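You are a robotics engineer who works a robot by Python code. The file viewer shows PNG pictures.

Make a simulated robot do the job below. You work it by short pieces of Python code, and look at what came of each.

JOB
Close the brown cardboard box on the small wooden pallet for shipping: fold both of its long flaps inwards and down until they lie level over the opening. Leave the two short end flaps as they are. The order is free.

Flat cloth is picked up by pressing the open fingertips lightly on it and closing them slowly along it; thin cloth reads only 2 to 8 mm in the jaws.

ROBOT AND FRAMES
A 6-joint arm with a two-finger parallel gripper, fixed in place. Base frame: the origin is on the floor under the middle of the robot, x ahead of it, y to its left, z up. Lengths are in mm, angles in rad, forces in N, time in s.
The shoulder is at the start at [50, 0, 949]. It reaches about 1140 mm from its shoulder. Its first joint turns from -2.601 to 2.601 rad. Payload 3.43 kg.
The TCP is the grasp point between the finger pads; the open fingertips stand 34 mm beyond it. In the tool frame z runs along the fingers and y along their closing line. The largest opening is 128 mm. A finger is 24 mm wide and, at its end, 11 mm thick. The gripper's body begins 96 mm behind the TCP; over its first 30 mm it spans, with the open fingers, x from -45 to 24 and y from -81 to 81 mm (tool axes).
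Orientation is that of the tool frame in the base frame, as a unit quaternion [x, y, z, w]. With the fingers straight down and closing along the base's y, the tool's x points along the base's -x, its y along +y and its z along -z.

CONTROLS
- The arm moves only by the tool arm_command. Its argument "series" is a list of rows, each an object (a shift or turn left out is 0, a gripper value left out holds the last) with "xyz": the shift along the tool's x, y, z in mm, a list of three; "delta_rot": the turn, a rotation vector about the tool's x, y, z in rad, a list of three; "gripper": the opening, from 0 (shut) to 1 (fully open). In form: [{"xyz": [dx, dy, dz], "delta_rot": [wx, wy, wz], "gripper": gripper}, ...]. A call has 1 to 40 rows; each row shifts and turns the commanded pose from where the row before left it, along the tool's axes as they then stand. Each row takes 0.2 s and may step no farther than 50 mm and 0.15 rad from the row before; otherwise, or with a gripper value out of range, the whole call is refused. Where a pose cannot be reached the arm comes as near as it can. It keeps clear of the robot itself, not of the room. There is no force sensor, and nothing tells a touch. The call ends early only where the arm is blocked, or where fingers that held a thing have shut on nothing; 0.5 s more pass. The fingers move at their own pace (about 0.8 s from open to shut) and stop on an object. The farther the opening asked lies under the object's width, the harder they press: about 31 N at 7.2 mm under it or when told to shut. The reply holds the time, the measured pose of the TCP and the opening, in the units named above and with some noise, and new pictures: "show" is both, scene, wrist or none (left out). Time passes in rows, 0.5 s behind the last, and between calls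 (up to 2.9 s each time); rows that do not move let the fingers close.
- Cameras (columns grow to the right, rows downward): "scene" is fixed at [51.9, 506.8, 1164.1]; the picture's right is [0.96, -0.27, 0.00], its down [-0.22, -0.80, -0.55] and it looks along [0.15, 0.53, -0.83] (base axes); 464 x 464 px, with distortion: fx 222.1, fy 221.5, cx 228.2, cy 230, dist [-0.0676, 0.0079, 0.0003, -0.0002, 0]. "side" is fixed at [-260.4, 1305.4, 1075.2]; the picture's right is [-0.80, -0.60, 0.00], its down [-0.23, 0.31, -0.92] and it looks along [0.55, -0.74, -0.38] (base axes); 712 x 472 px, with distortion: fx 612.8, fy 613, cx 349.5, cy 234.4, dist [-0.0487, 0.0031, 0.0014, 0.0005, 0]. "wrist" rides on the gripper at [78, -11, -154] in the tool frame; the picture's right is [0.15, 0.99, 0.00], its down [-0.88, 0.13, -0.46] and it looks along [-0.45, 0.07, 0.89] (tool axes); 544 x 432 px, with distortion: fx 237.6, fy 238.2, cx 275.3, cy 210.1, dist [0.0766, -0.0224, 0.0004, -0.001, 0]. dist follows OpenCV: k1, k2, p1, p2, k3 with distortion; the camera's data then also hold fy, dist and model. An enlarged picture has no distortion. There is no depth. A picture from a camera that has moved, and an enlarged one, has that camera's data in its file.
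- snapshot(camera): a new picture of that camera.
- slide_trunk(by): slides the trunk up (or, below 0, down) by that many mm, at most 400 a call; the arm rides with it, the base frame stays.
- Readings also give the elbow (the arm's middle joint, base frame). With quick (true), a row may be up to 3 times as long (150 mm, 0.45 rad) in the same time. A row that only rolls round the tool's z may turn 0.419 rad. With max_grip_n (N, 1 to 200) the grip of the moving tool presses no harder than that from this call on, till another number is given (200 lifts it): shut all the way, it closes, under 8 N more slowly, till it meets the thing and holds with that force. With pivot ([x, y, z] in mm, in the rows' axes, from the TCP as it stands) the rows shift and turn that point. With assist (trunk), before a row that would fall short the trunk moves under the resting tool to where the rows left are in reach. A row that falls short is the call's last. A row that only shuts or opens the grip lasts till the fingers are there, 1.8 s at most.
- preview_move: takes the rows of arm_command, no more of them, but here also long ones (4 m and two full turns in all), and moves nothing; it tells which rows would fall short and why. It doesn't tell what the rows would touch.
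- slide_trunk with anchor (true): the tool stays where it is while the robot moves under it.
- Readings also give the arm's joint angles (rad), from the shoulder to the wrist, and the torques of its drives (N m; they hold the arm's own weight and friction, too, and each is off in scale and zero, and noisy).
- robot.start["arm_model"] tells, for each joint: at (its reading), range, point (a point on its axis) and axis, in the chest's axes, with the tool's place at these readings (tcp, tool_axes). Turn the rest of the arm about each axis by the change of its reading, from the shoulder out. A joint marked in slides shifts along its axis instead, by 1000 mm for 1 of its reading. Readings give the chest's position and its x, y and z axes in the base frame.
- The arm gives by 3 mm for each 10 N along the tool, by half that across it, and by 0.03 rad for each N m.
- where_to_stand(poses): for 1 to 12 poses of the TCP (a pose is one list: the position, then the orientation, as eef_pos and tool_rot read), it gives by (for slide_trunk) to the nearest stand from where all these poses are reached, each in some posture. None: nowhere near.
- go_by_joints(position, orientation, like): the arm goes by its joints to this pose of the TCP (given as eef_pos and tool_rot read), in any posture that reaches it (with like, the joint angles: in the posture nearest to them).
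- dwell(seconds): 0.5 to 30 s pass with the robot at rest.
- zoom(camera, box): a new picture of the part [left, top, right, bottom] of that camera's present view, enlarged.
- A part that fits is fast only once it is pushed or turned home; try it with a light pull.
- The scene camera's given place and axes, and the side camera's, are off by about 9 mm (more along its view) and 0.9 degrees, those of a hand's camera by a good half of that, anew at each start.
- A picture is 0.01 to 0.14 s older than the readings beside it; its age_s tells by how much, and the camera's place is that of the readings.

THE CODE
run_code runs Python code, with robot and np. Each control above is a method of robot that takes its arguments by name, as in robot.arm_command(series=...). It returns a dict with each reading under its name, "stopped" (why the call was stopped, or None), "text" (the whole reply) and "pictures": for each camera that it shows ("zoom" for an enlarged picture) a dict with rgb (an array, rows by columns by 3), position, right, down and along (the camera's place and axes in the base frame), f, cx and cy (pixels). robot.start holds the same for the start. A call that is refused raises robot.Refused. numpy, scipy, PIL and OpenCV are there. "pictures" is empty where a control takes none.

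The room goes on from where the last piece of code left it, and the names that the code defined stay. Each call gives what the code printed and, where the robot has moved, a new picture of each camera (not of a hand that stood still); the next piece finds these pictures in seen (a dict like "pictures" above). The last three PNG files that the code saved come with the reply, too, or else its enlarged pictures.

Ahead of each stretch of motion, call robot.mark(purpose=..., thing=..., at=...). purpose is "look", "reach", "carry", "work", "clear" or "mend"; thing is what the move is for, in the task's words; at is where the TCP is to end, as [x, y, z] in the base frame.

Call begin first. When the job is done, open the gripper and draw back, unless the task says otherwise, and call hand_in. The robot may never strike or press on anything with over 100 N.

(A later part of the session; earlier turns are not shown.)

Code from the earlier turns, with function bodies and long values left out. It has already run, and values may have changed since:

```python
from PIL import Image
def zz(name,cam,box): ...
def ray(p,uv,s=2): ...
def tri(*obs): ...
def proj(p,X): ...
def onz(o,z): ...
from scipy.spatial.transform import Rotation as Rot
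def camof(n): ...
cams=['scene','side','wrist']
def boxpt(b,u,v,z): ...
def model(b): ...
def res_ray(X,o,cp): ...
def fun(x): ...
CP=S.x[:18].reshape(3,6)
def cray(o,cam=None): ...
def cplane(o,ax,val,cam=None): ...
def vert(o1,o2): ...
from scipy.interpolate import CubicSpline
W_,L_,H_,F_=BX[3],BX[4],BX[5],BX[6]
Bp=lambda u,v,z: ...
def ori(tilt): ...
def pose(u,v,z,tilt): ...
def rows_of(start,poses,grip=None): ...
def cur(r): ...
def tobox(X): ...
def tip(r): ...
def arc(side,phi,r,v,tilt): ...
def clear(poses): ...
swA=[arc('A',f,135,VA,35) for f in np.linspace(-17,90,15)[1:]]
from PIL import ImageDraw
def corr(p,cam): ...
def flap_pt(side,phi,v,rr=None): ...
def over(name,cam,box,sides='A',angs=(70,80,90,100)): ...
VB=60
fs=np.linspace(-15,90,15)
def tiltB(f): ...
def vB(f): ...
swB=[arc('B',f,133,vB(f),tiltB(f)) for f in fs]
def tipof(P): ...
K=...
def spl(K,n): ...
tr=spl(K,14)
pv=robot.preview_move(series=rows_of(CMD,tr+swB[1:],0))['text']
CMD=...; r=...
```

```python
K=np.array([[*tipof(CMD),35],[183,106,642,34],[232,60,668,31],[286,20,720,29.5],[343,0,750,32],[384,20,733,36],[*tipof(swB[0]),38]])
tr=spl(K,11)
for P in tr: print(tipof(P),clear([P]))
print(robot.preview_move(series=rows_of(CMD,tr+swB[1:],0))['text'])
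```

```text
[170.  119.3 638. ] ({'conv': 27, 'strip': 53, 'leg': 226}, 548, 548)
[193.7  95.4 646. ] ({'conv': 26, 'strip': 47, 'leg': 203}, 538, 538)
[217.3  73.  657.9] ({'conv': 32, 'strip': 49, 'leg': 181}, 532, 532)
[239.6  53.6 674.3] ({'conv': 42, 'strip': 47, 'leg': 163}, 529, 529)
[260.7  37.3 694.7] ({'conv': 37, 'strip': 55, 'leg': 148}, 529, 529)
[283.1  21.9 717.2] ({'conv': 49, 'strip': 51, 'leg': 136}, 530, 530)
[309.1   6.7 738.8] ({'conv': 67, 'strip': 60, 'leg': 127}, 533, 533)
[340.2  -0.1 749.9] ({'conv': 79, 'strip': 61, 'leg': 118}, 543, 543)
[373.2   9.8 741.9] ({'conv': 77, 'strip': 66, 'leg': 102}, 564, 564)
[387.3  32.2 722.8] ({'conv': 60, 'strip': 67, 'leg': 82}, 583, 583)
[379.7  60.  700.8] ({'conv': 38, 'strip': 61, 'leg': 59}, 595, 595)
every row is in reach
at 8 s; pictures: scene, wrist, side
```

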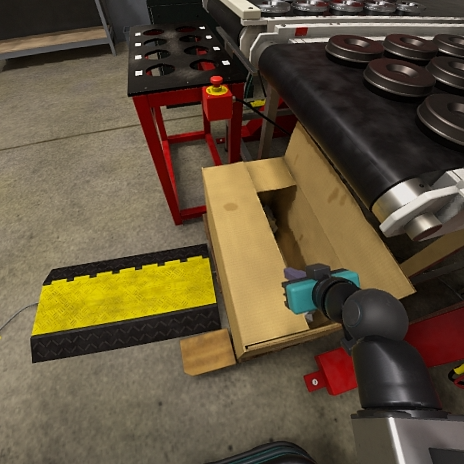

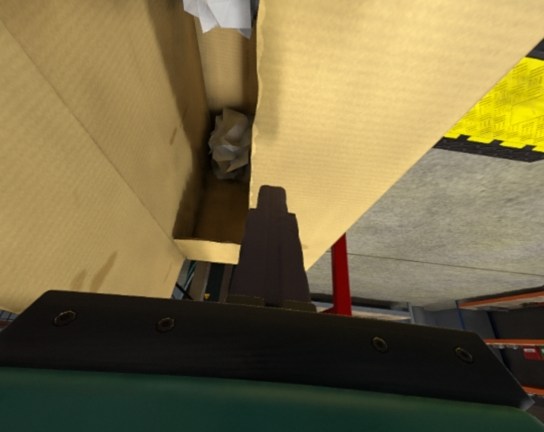

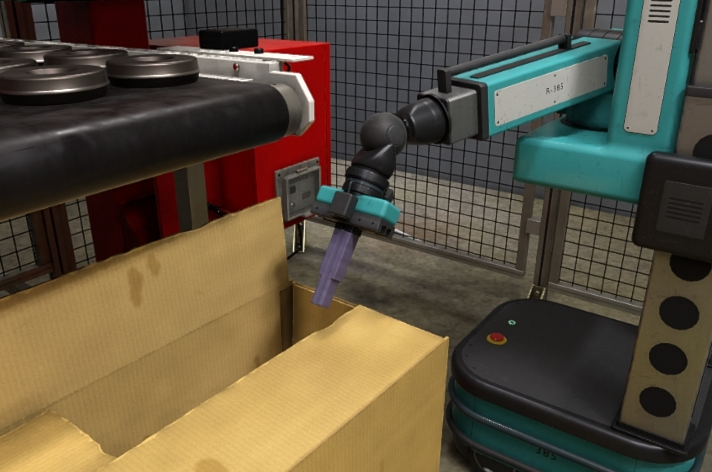

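```python
robot.mark(purpose='reach',thing='farther long flap of the cardboard box',at=tr[-1][0].tolist())
r=robot.arm_command(series=rows_of(CMD,tr,0)); CMD=tr[-1]
print(r['text'],tip(r),CMD[0])
zz('d7','side',[190,60,430,300]);
```

```text
t: 10.4
eef_pos: [481.7, 566.3, 726.6]
tool_rot: [-0.655, 0.682, 0.227, 0.233]
gripper_width: 0.1
joint angles: [-0.775, 1.522, 0.0, 0.077, 0.506, -1.066, -0.902]
joint torques: [-1.0, 18.8, -1.01, -1.19, 0.75, 0.39, -0.04]
elbow: [404.8, 350.6, 922.0]
joints allow a turn about the tool's z of: [3.84, -2.094]
trunk travel left (down, up): [-424.0, 286.0]
chest position: [0.3, 0.3, 949.3]
chest axes: [[1.0, -0.0001, 0.0001], [0.0001, 1.0, 0.0002], [-0.0001, -0.0002, 1.0]] [381.4  58.9 699.8] [479.99  567.47  727.592]
at 10 s; pictures: scene, wrist, side, d7.png
```

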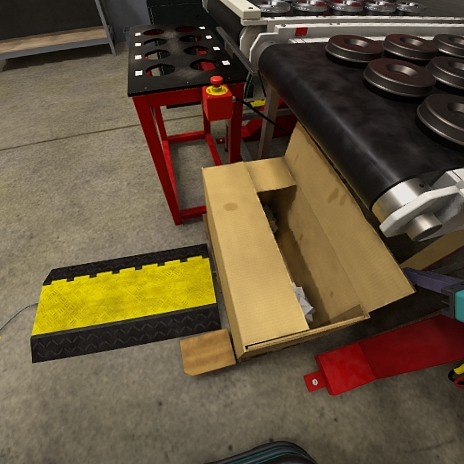

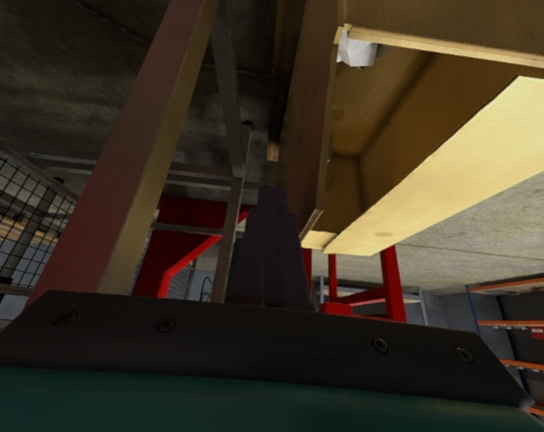

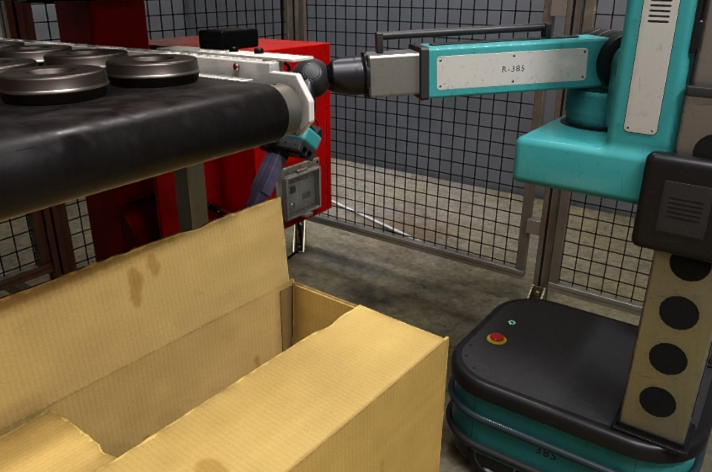

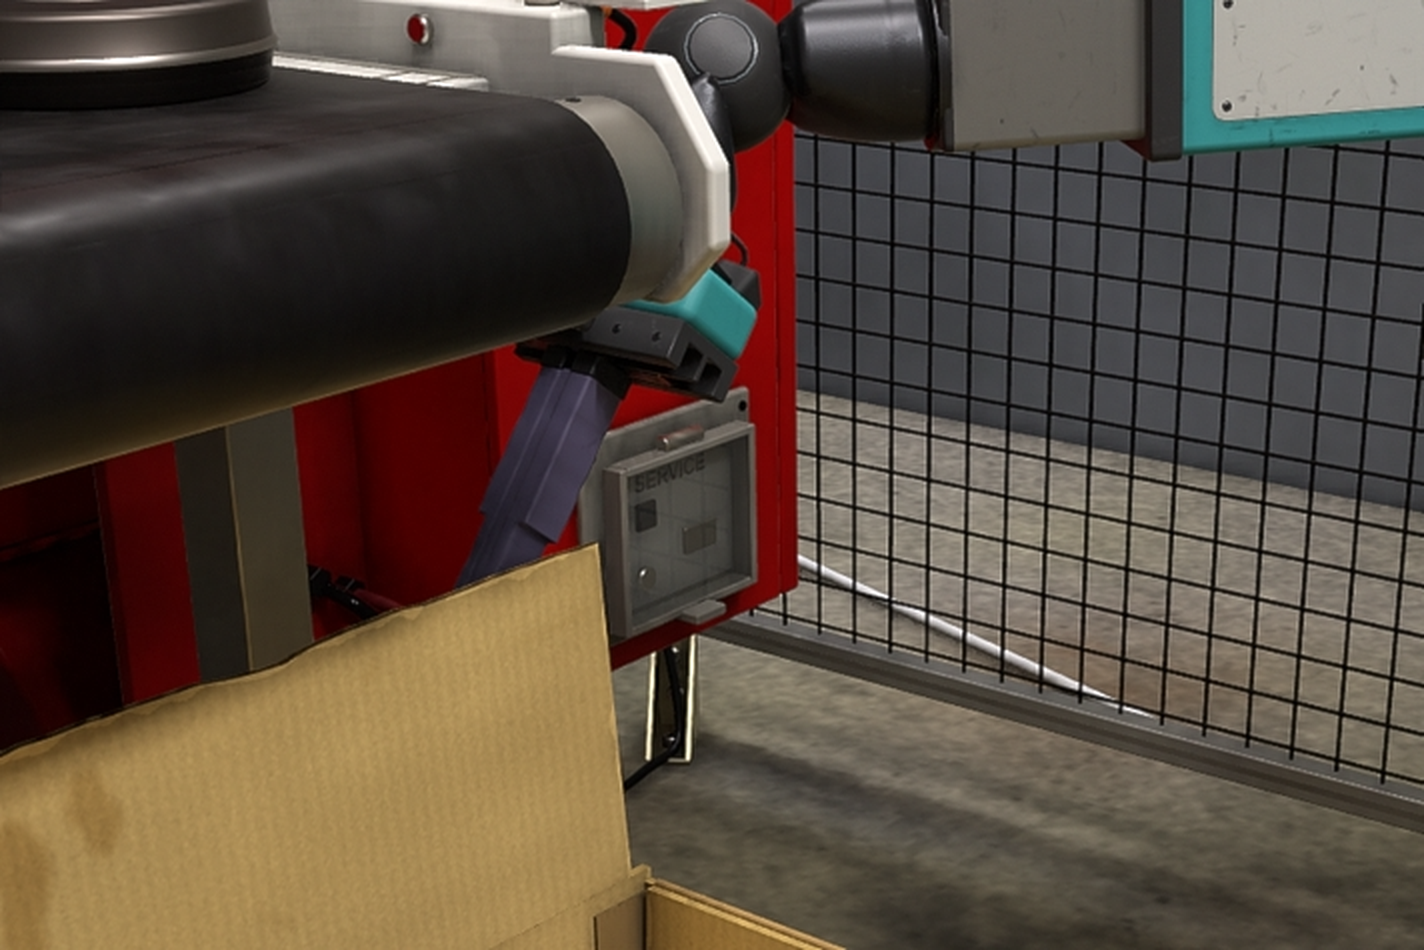

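```python
robot.mark(purpose='work',thing='farther long flap of the cardboard box',at=swB[-1][0].tolist())
r=robot.arm_command(series=rows_of(CMD,swB[1:],0)); CMD=swB[-1]
print(r['text'],tip(r),CMD[0])
over('d6','side',[260,240,470,380],'B'); over('s8','scene',[190,130,310,230],'B')
```

```text
t: 13.5
eef_pos: [311.1, 584.9, 602.6]
tool_rot: [-0.671, 0.694, 0.179, 0.188]
gripper_width: 0.1
joint angles: [-1.066, 1.323, 0.0, 0.026, 0.3, -0.869, -0.613]
joint torques: [-0.68, 16.45, -1.04, -6.33, 0.36, 0.24, -0.06]
elbow: [256.0, 376.2, 839.1]
joints allow a turn about the tool's z of: [3.491, -2.269]
trunk travel left (down, up): [-424.0, 286.0]
chest position: [0.2, 0.4, 949.3]
chest axes: [[1.0, -0.0001, 0.0003], [0.0001, 1.0, 0.0], [-0.0003, 0.0, 1.0]] [210.4  67.7 573.2] [310.15 585.27 604.14]
at 14 s; pictures: scene, wrist, side, d6.png, s8.png
```

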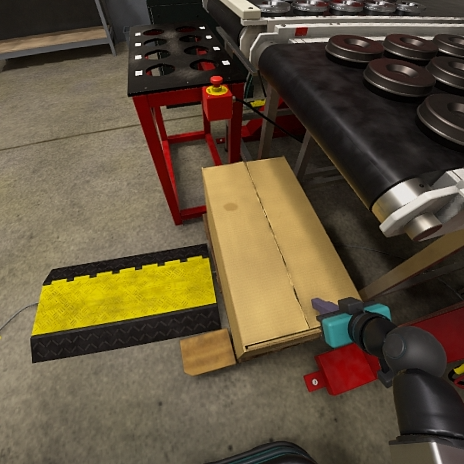

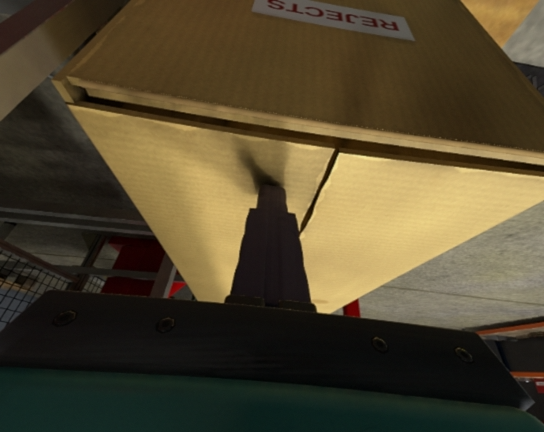

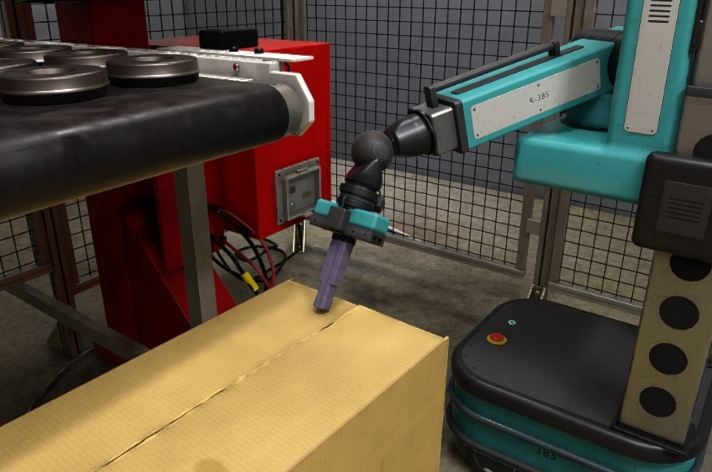

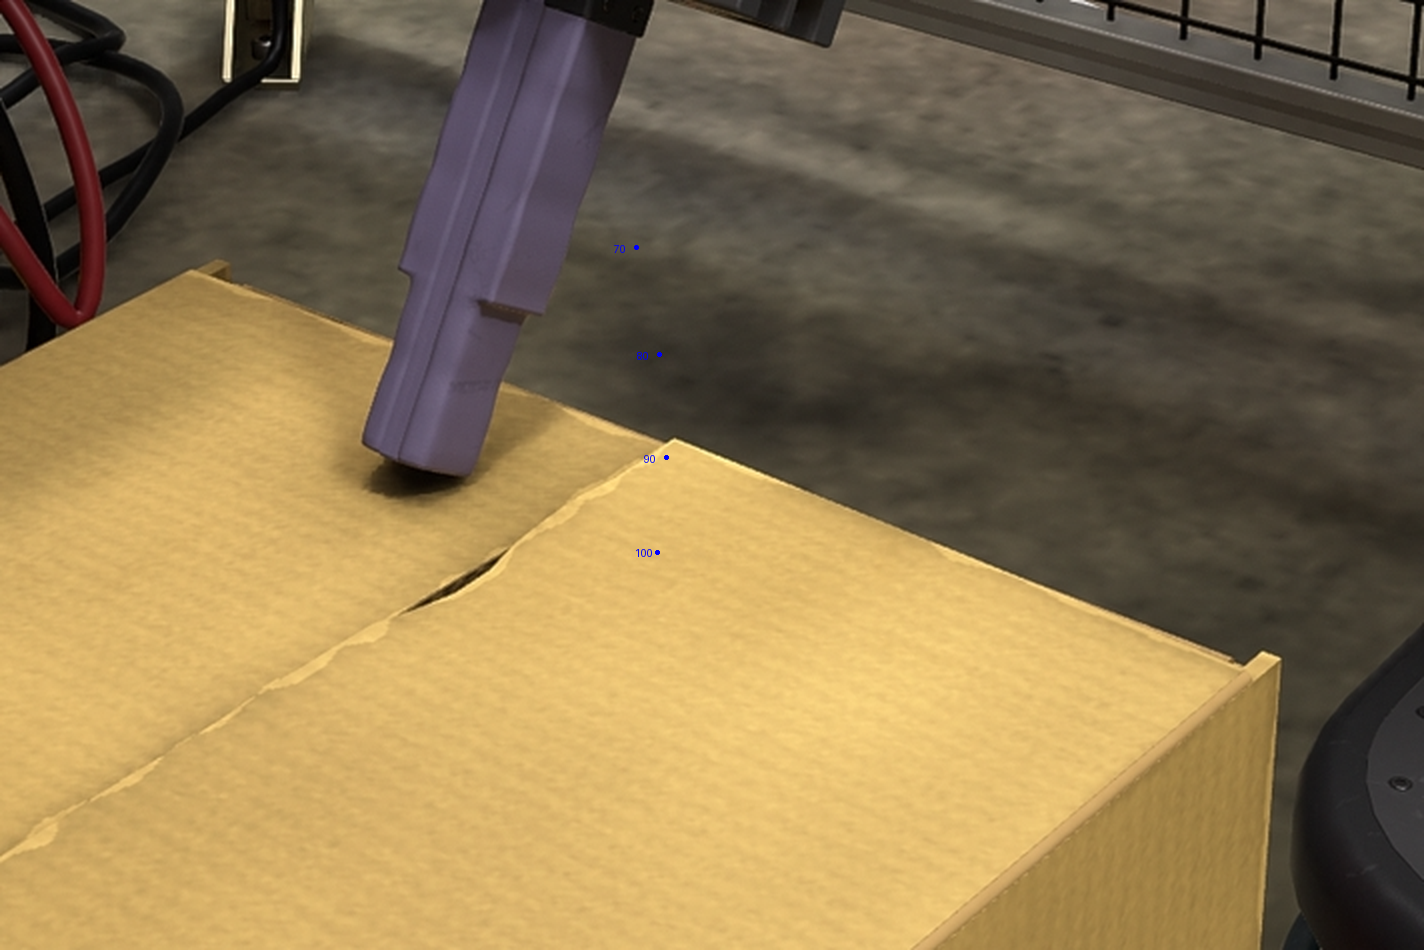

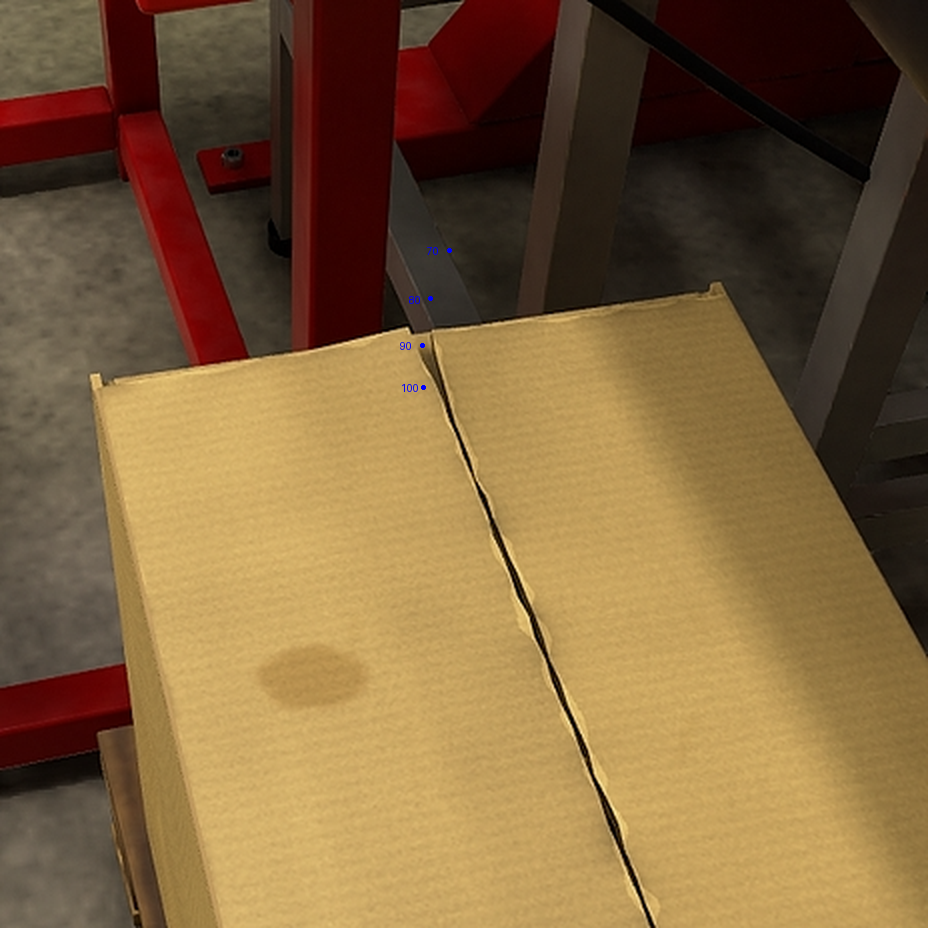

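```python
K=np.array([[*tipof(CMD),30],[192,55,630,24],[150,42,690,17],[95,32,750,10]])
out=spl(K,6)
cl=clear(out);print(cl)
rows=rows_of(CMD,out,1); rows[0]['gripper']=0
pv=robot.preview_move(series=rows)['text'];print(pv)
if 'every row' in pv and min(cl[0].values())>25:
    robot.mark(purpose='clear',thing='cardboard box',at=out[-1][0].tolist())
    r=robot.arm_command(series=rows); CMD=out[-1]
    print(r['text'],tip(r))
    over('d6','side',[260,240,470,380],'B'); zz('s9','scene',[180,140,390,380])
```

```text
({'conv': 14, 'strip': 43, 'leg': 198}, 534, 546)
every row is in reach
at 14 s; pictures: scene, wrist, side
```

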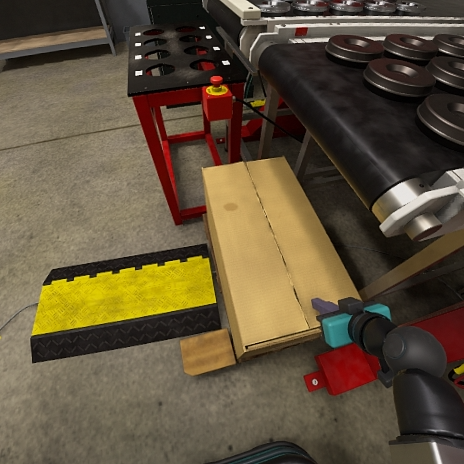

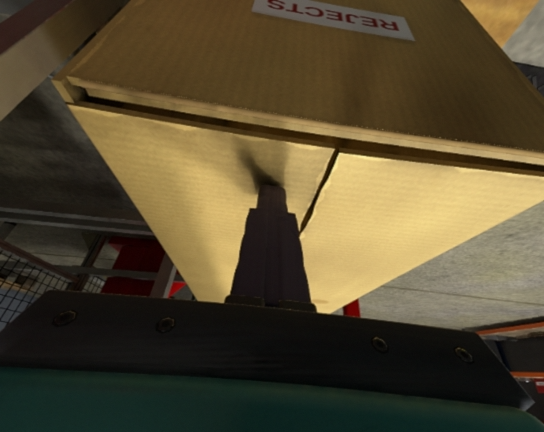

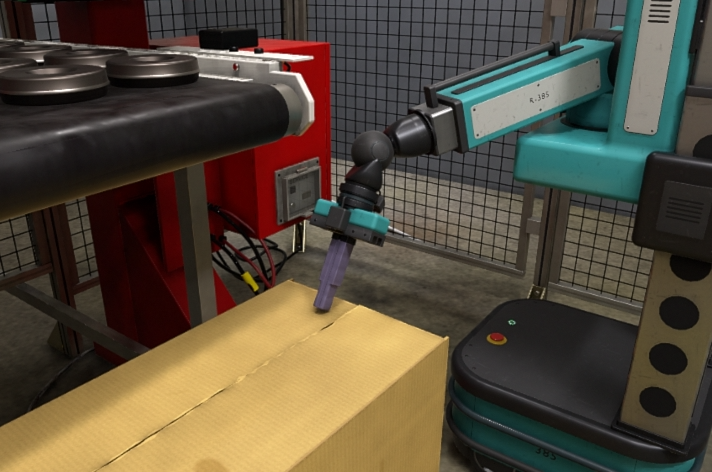

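```python
K=np.array([[*tipof(CMD),30],[180,57,620,24],[120,48,675,17],[55,40,740,10]])
out=spl(K,7)
cl=clear(out);print(cl)
rows=rows_of(CMD,out,1); rows[0]['gripper']=0
pv=robot.preview_move(series=rows)['text'];print(pv)
if 'every row' in pv and min(cl[0].values())>25:
    robot.mark(purpose='clear',thing='cardboard box',at=out[-1][0].tolist())
    r=robot.arm_command(series=rows); CMD=out[-1]
    print(r['text'],tip(r))
    over('d6','side',[260,240,470,380],'B'); over('s8','scene',[190,130,310,230],'B')
```

```text
({'conv': 27, 'strip': 53, 'leg': 205}, 531, 545)
every row is in reach
t: 15.4
eef_pos: [153.0, 573.7, 773.4]
tool_rot: [-0.692, 0.717, 0.06, 0.063]
gripper_width: 127.6
joint angles: [-1.382, 1.691, 0.0, 0.024, 0.026, -1.517, -0.154]
joint torques: [-0.61, 15.5, -1.17, 2.51, 0.24, 0.02, -0.05]
elbow: [130.7, 429.8, 1003.8]
joints allow a turn about the tool's z of: [3.142, -2.793]
trunk travel left (down, up): [-424.0, 286.0]
chest position: [0.4, 0.5, 949.3]
chest axes: [[1.0, -0.0001, 0.0], [0.0001, 1.0, -0.0001], [0.0, 0.0001, 1.0]] [ 52.7  39.9 739.9]
at 15 s; pictures: scene, wrist, side, d6.png, s8.png
```

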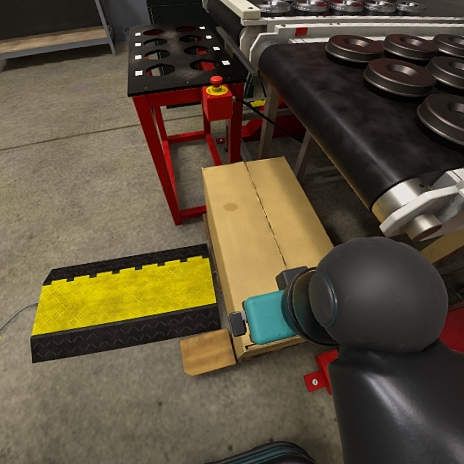

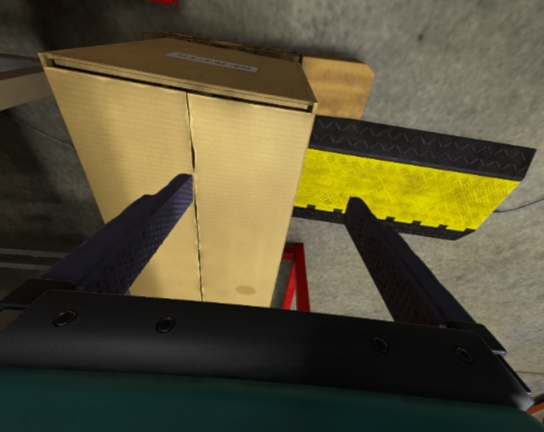

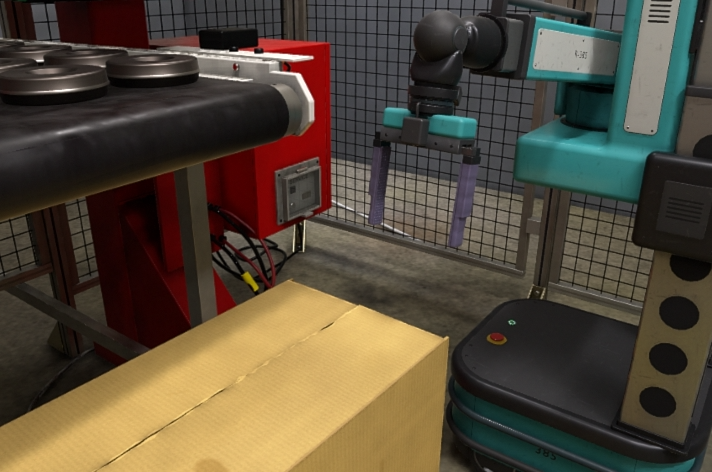

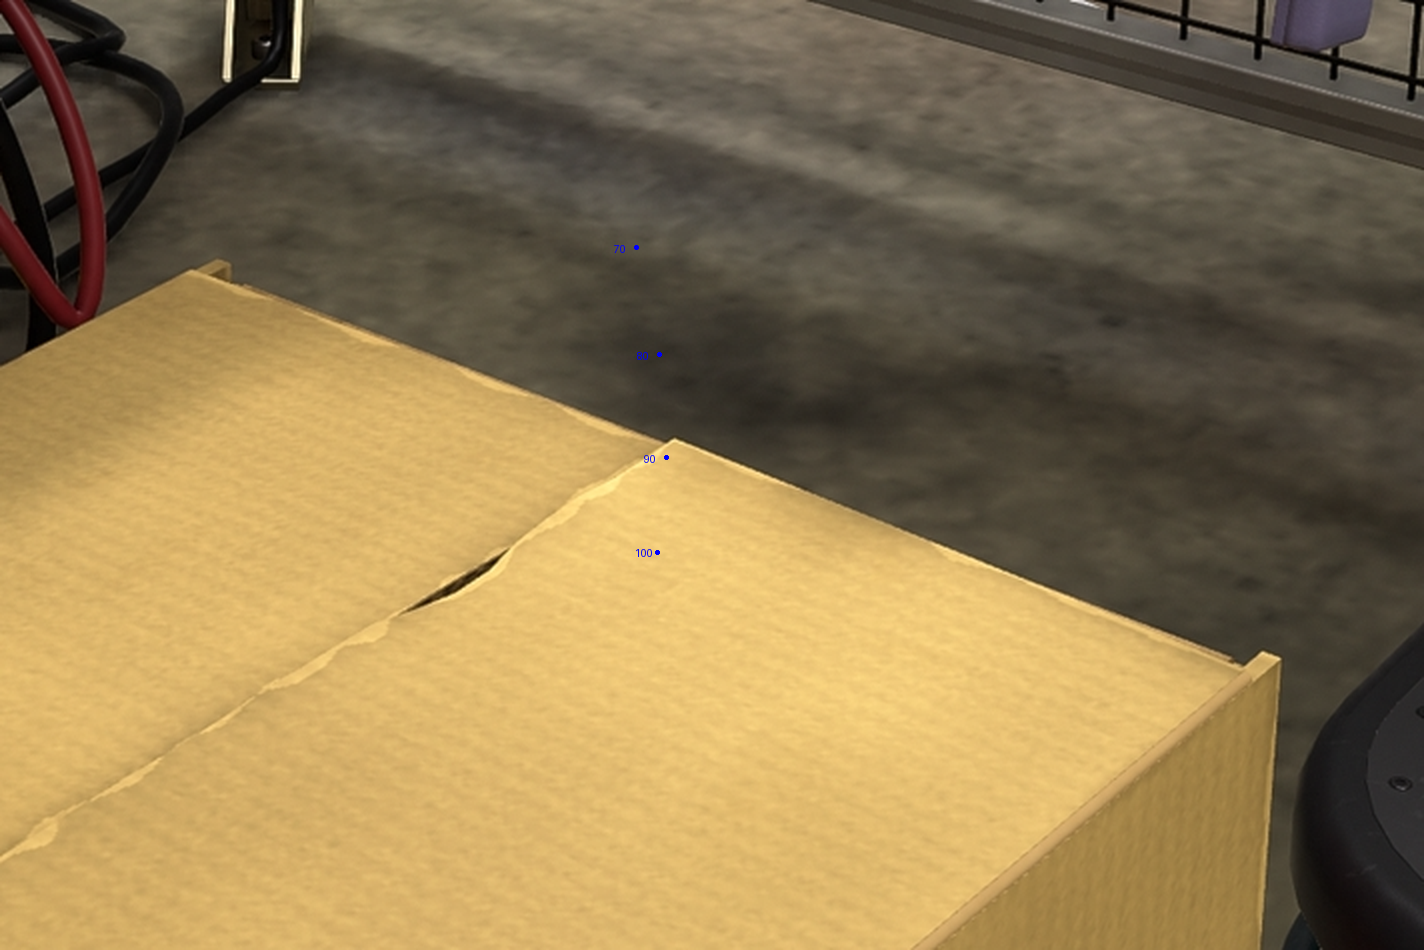

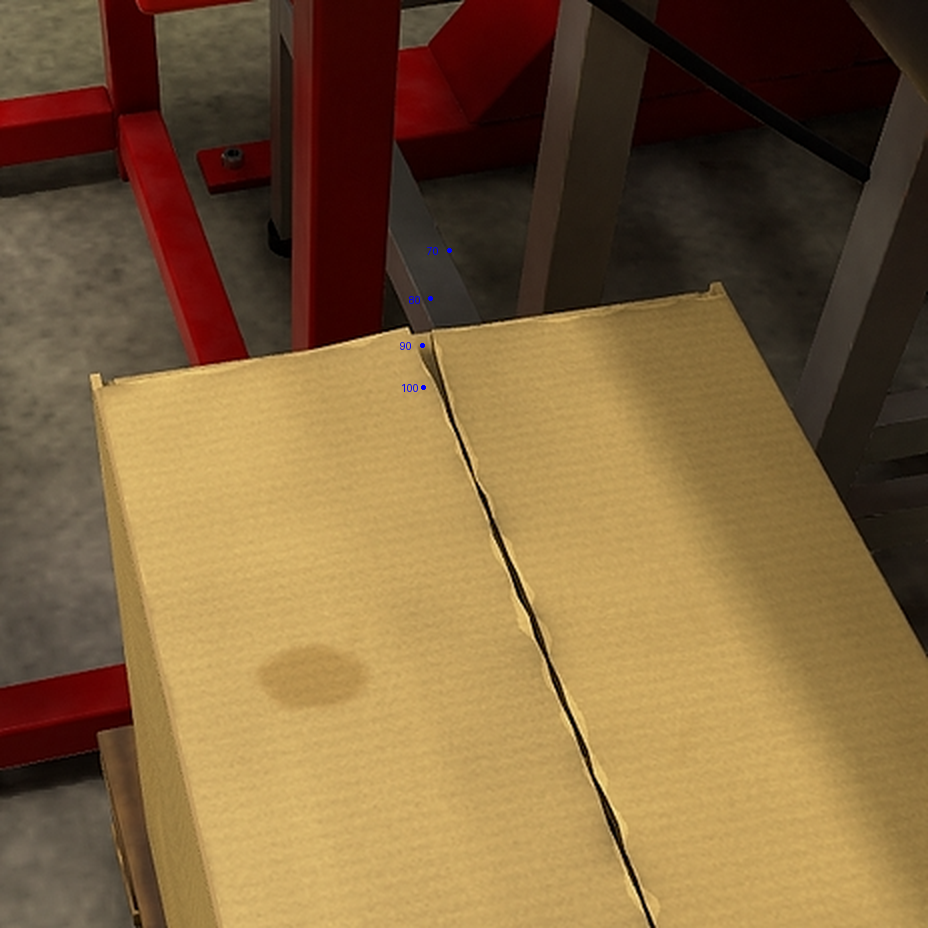

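Request:
hand_in()

```text
Handed in.
```

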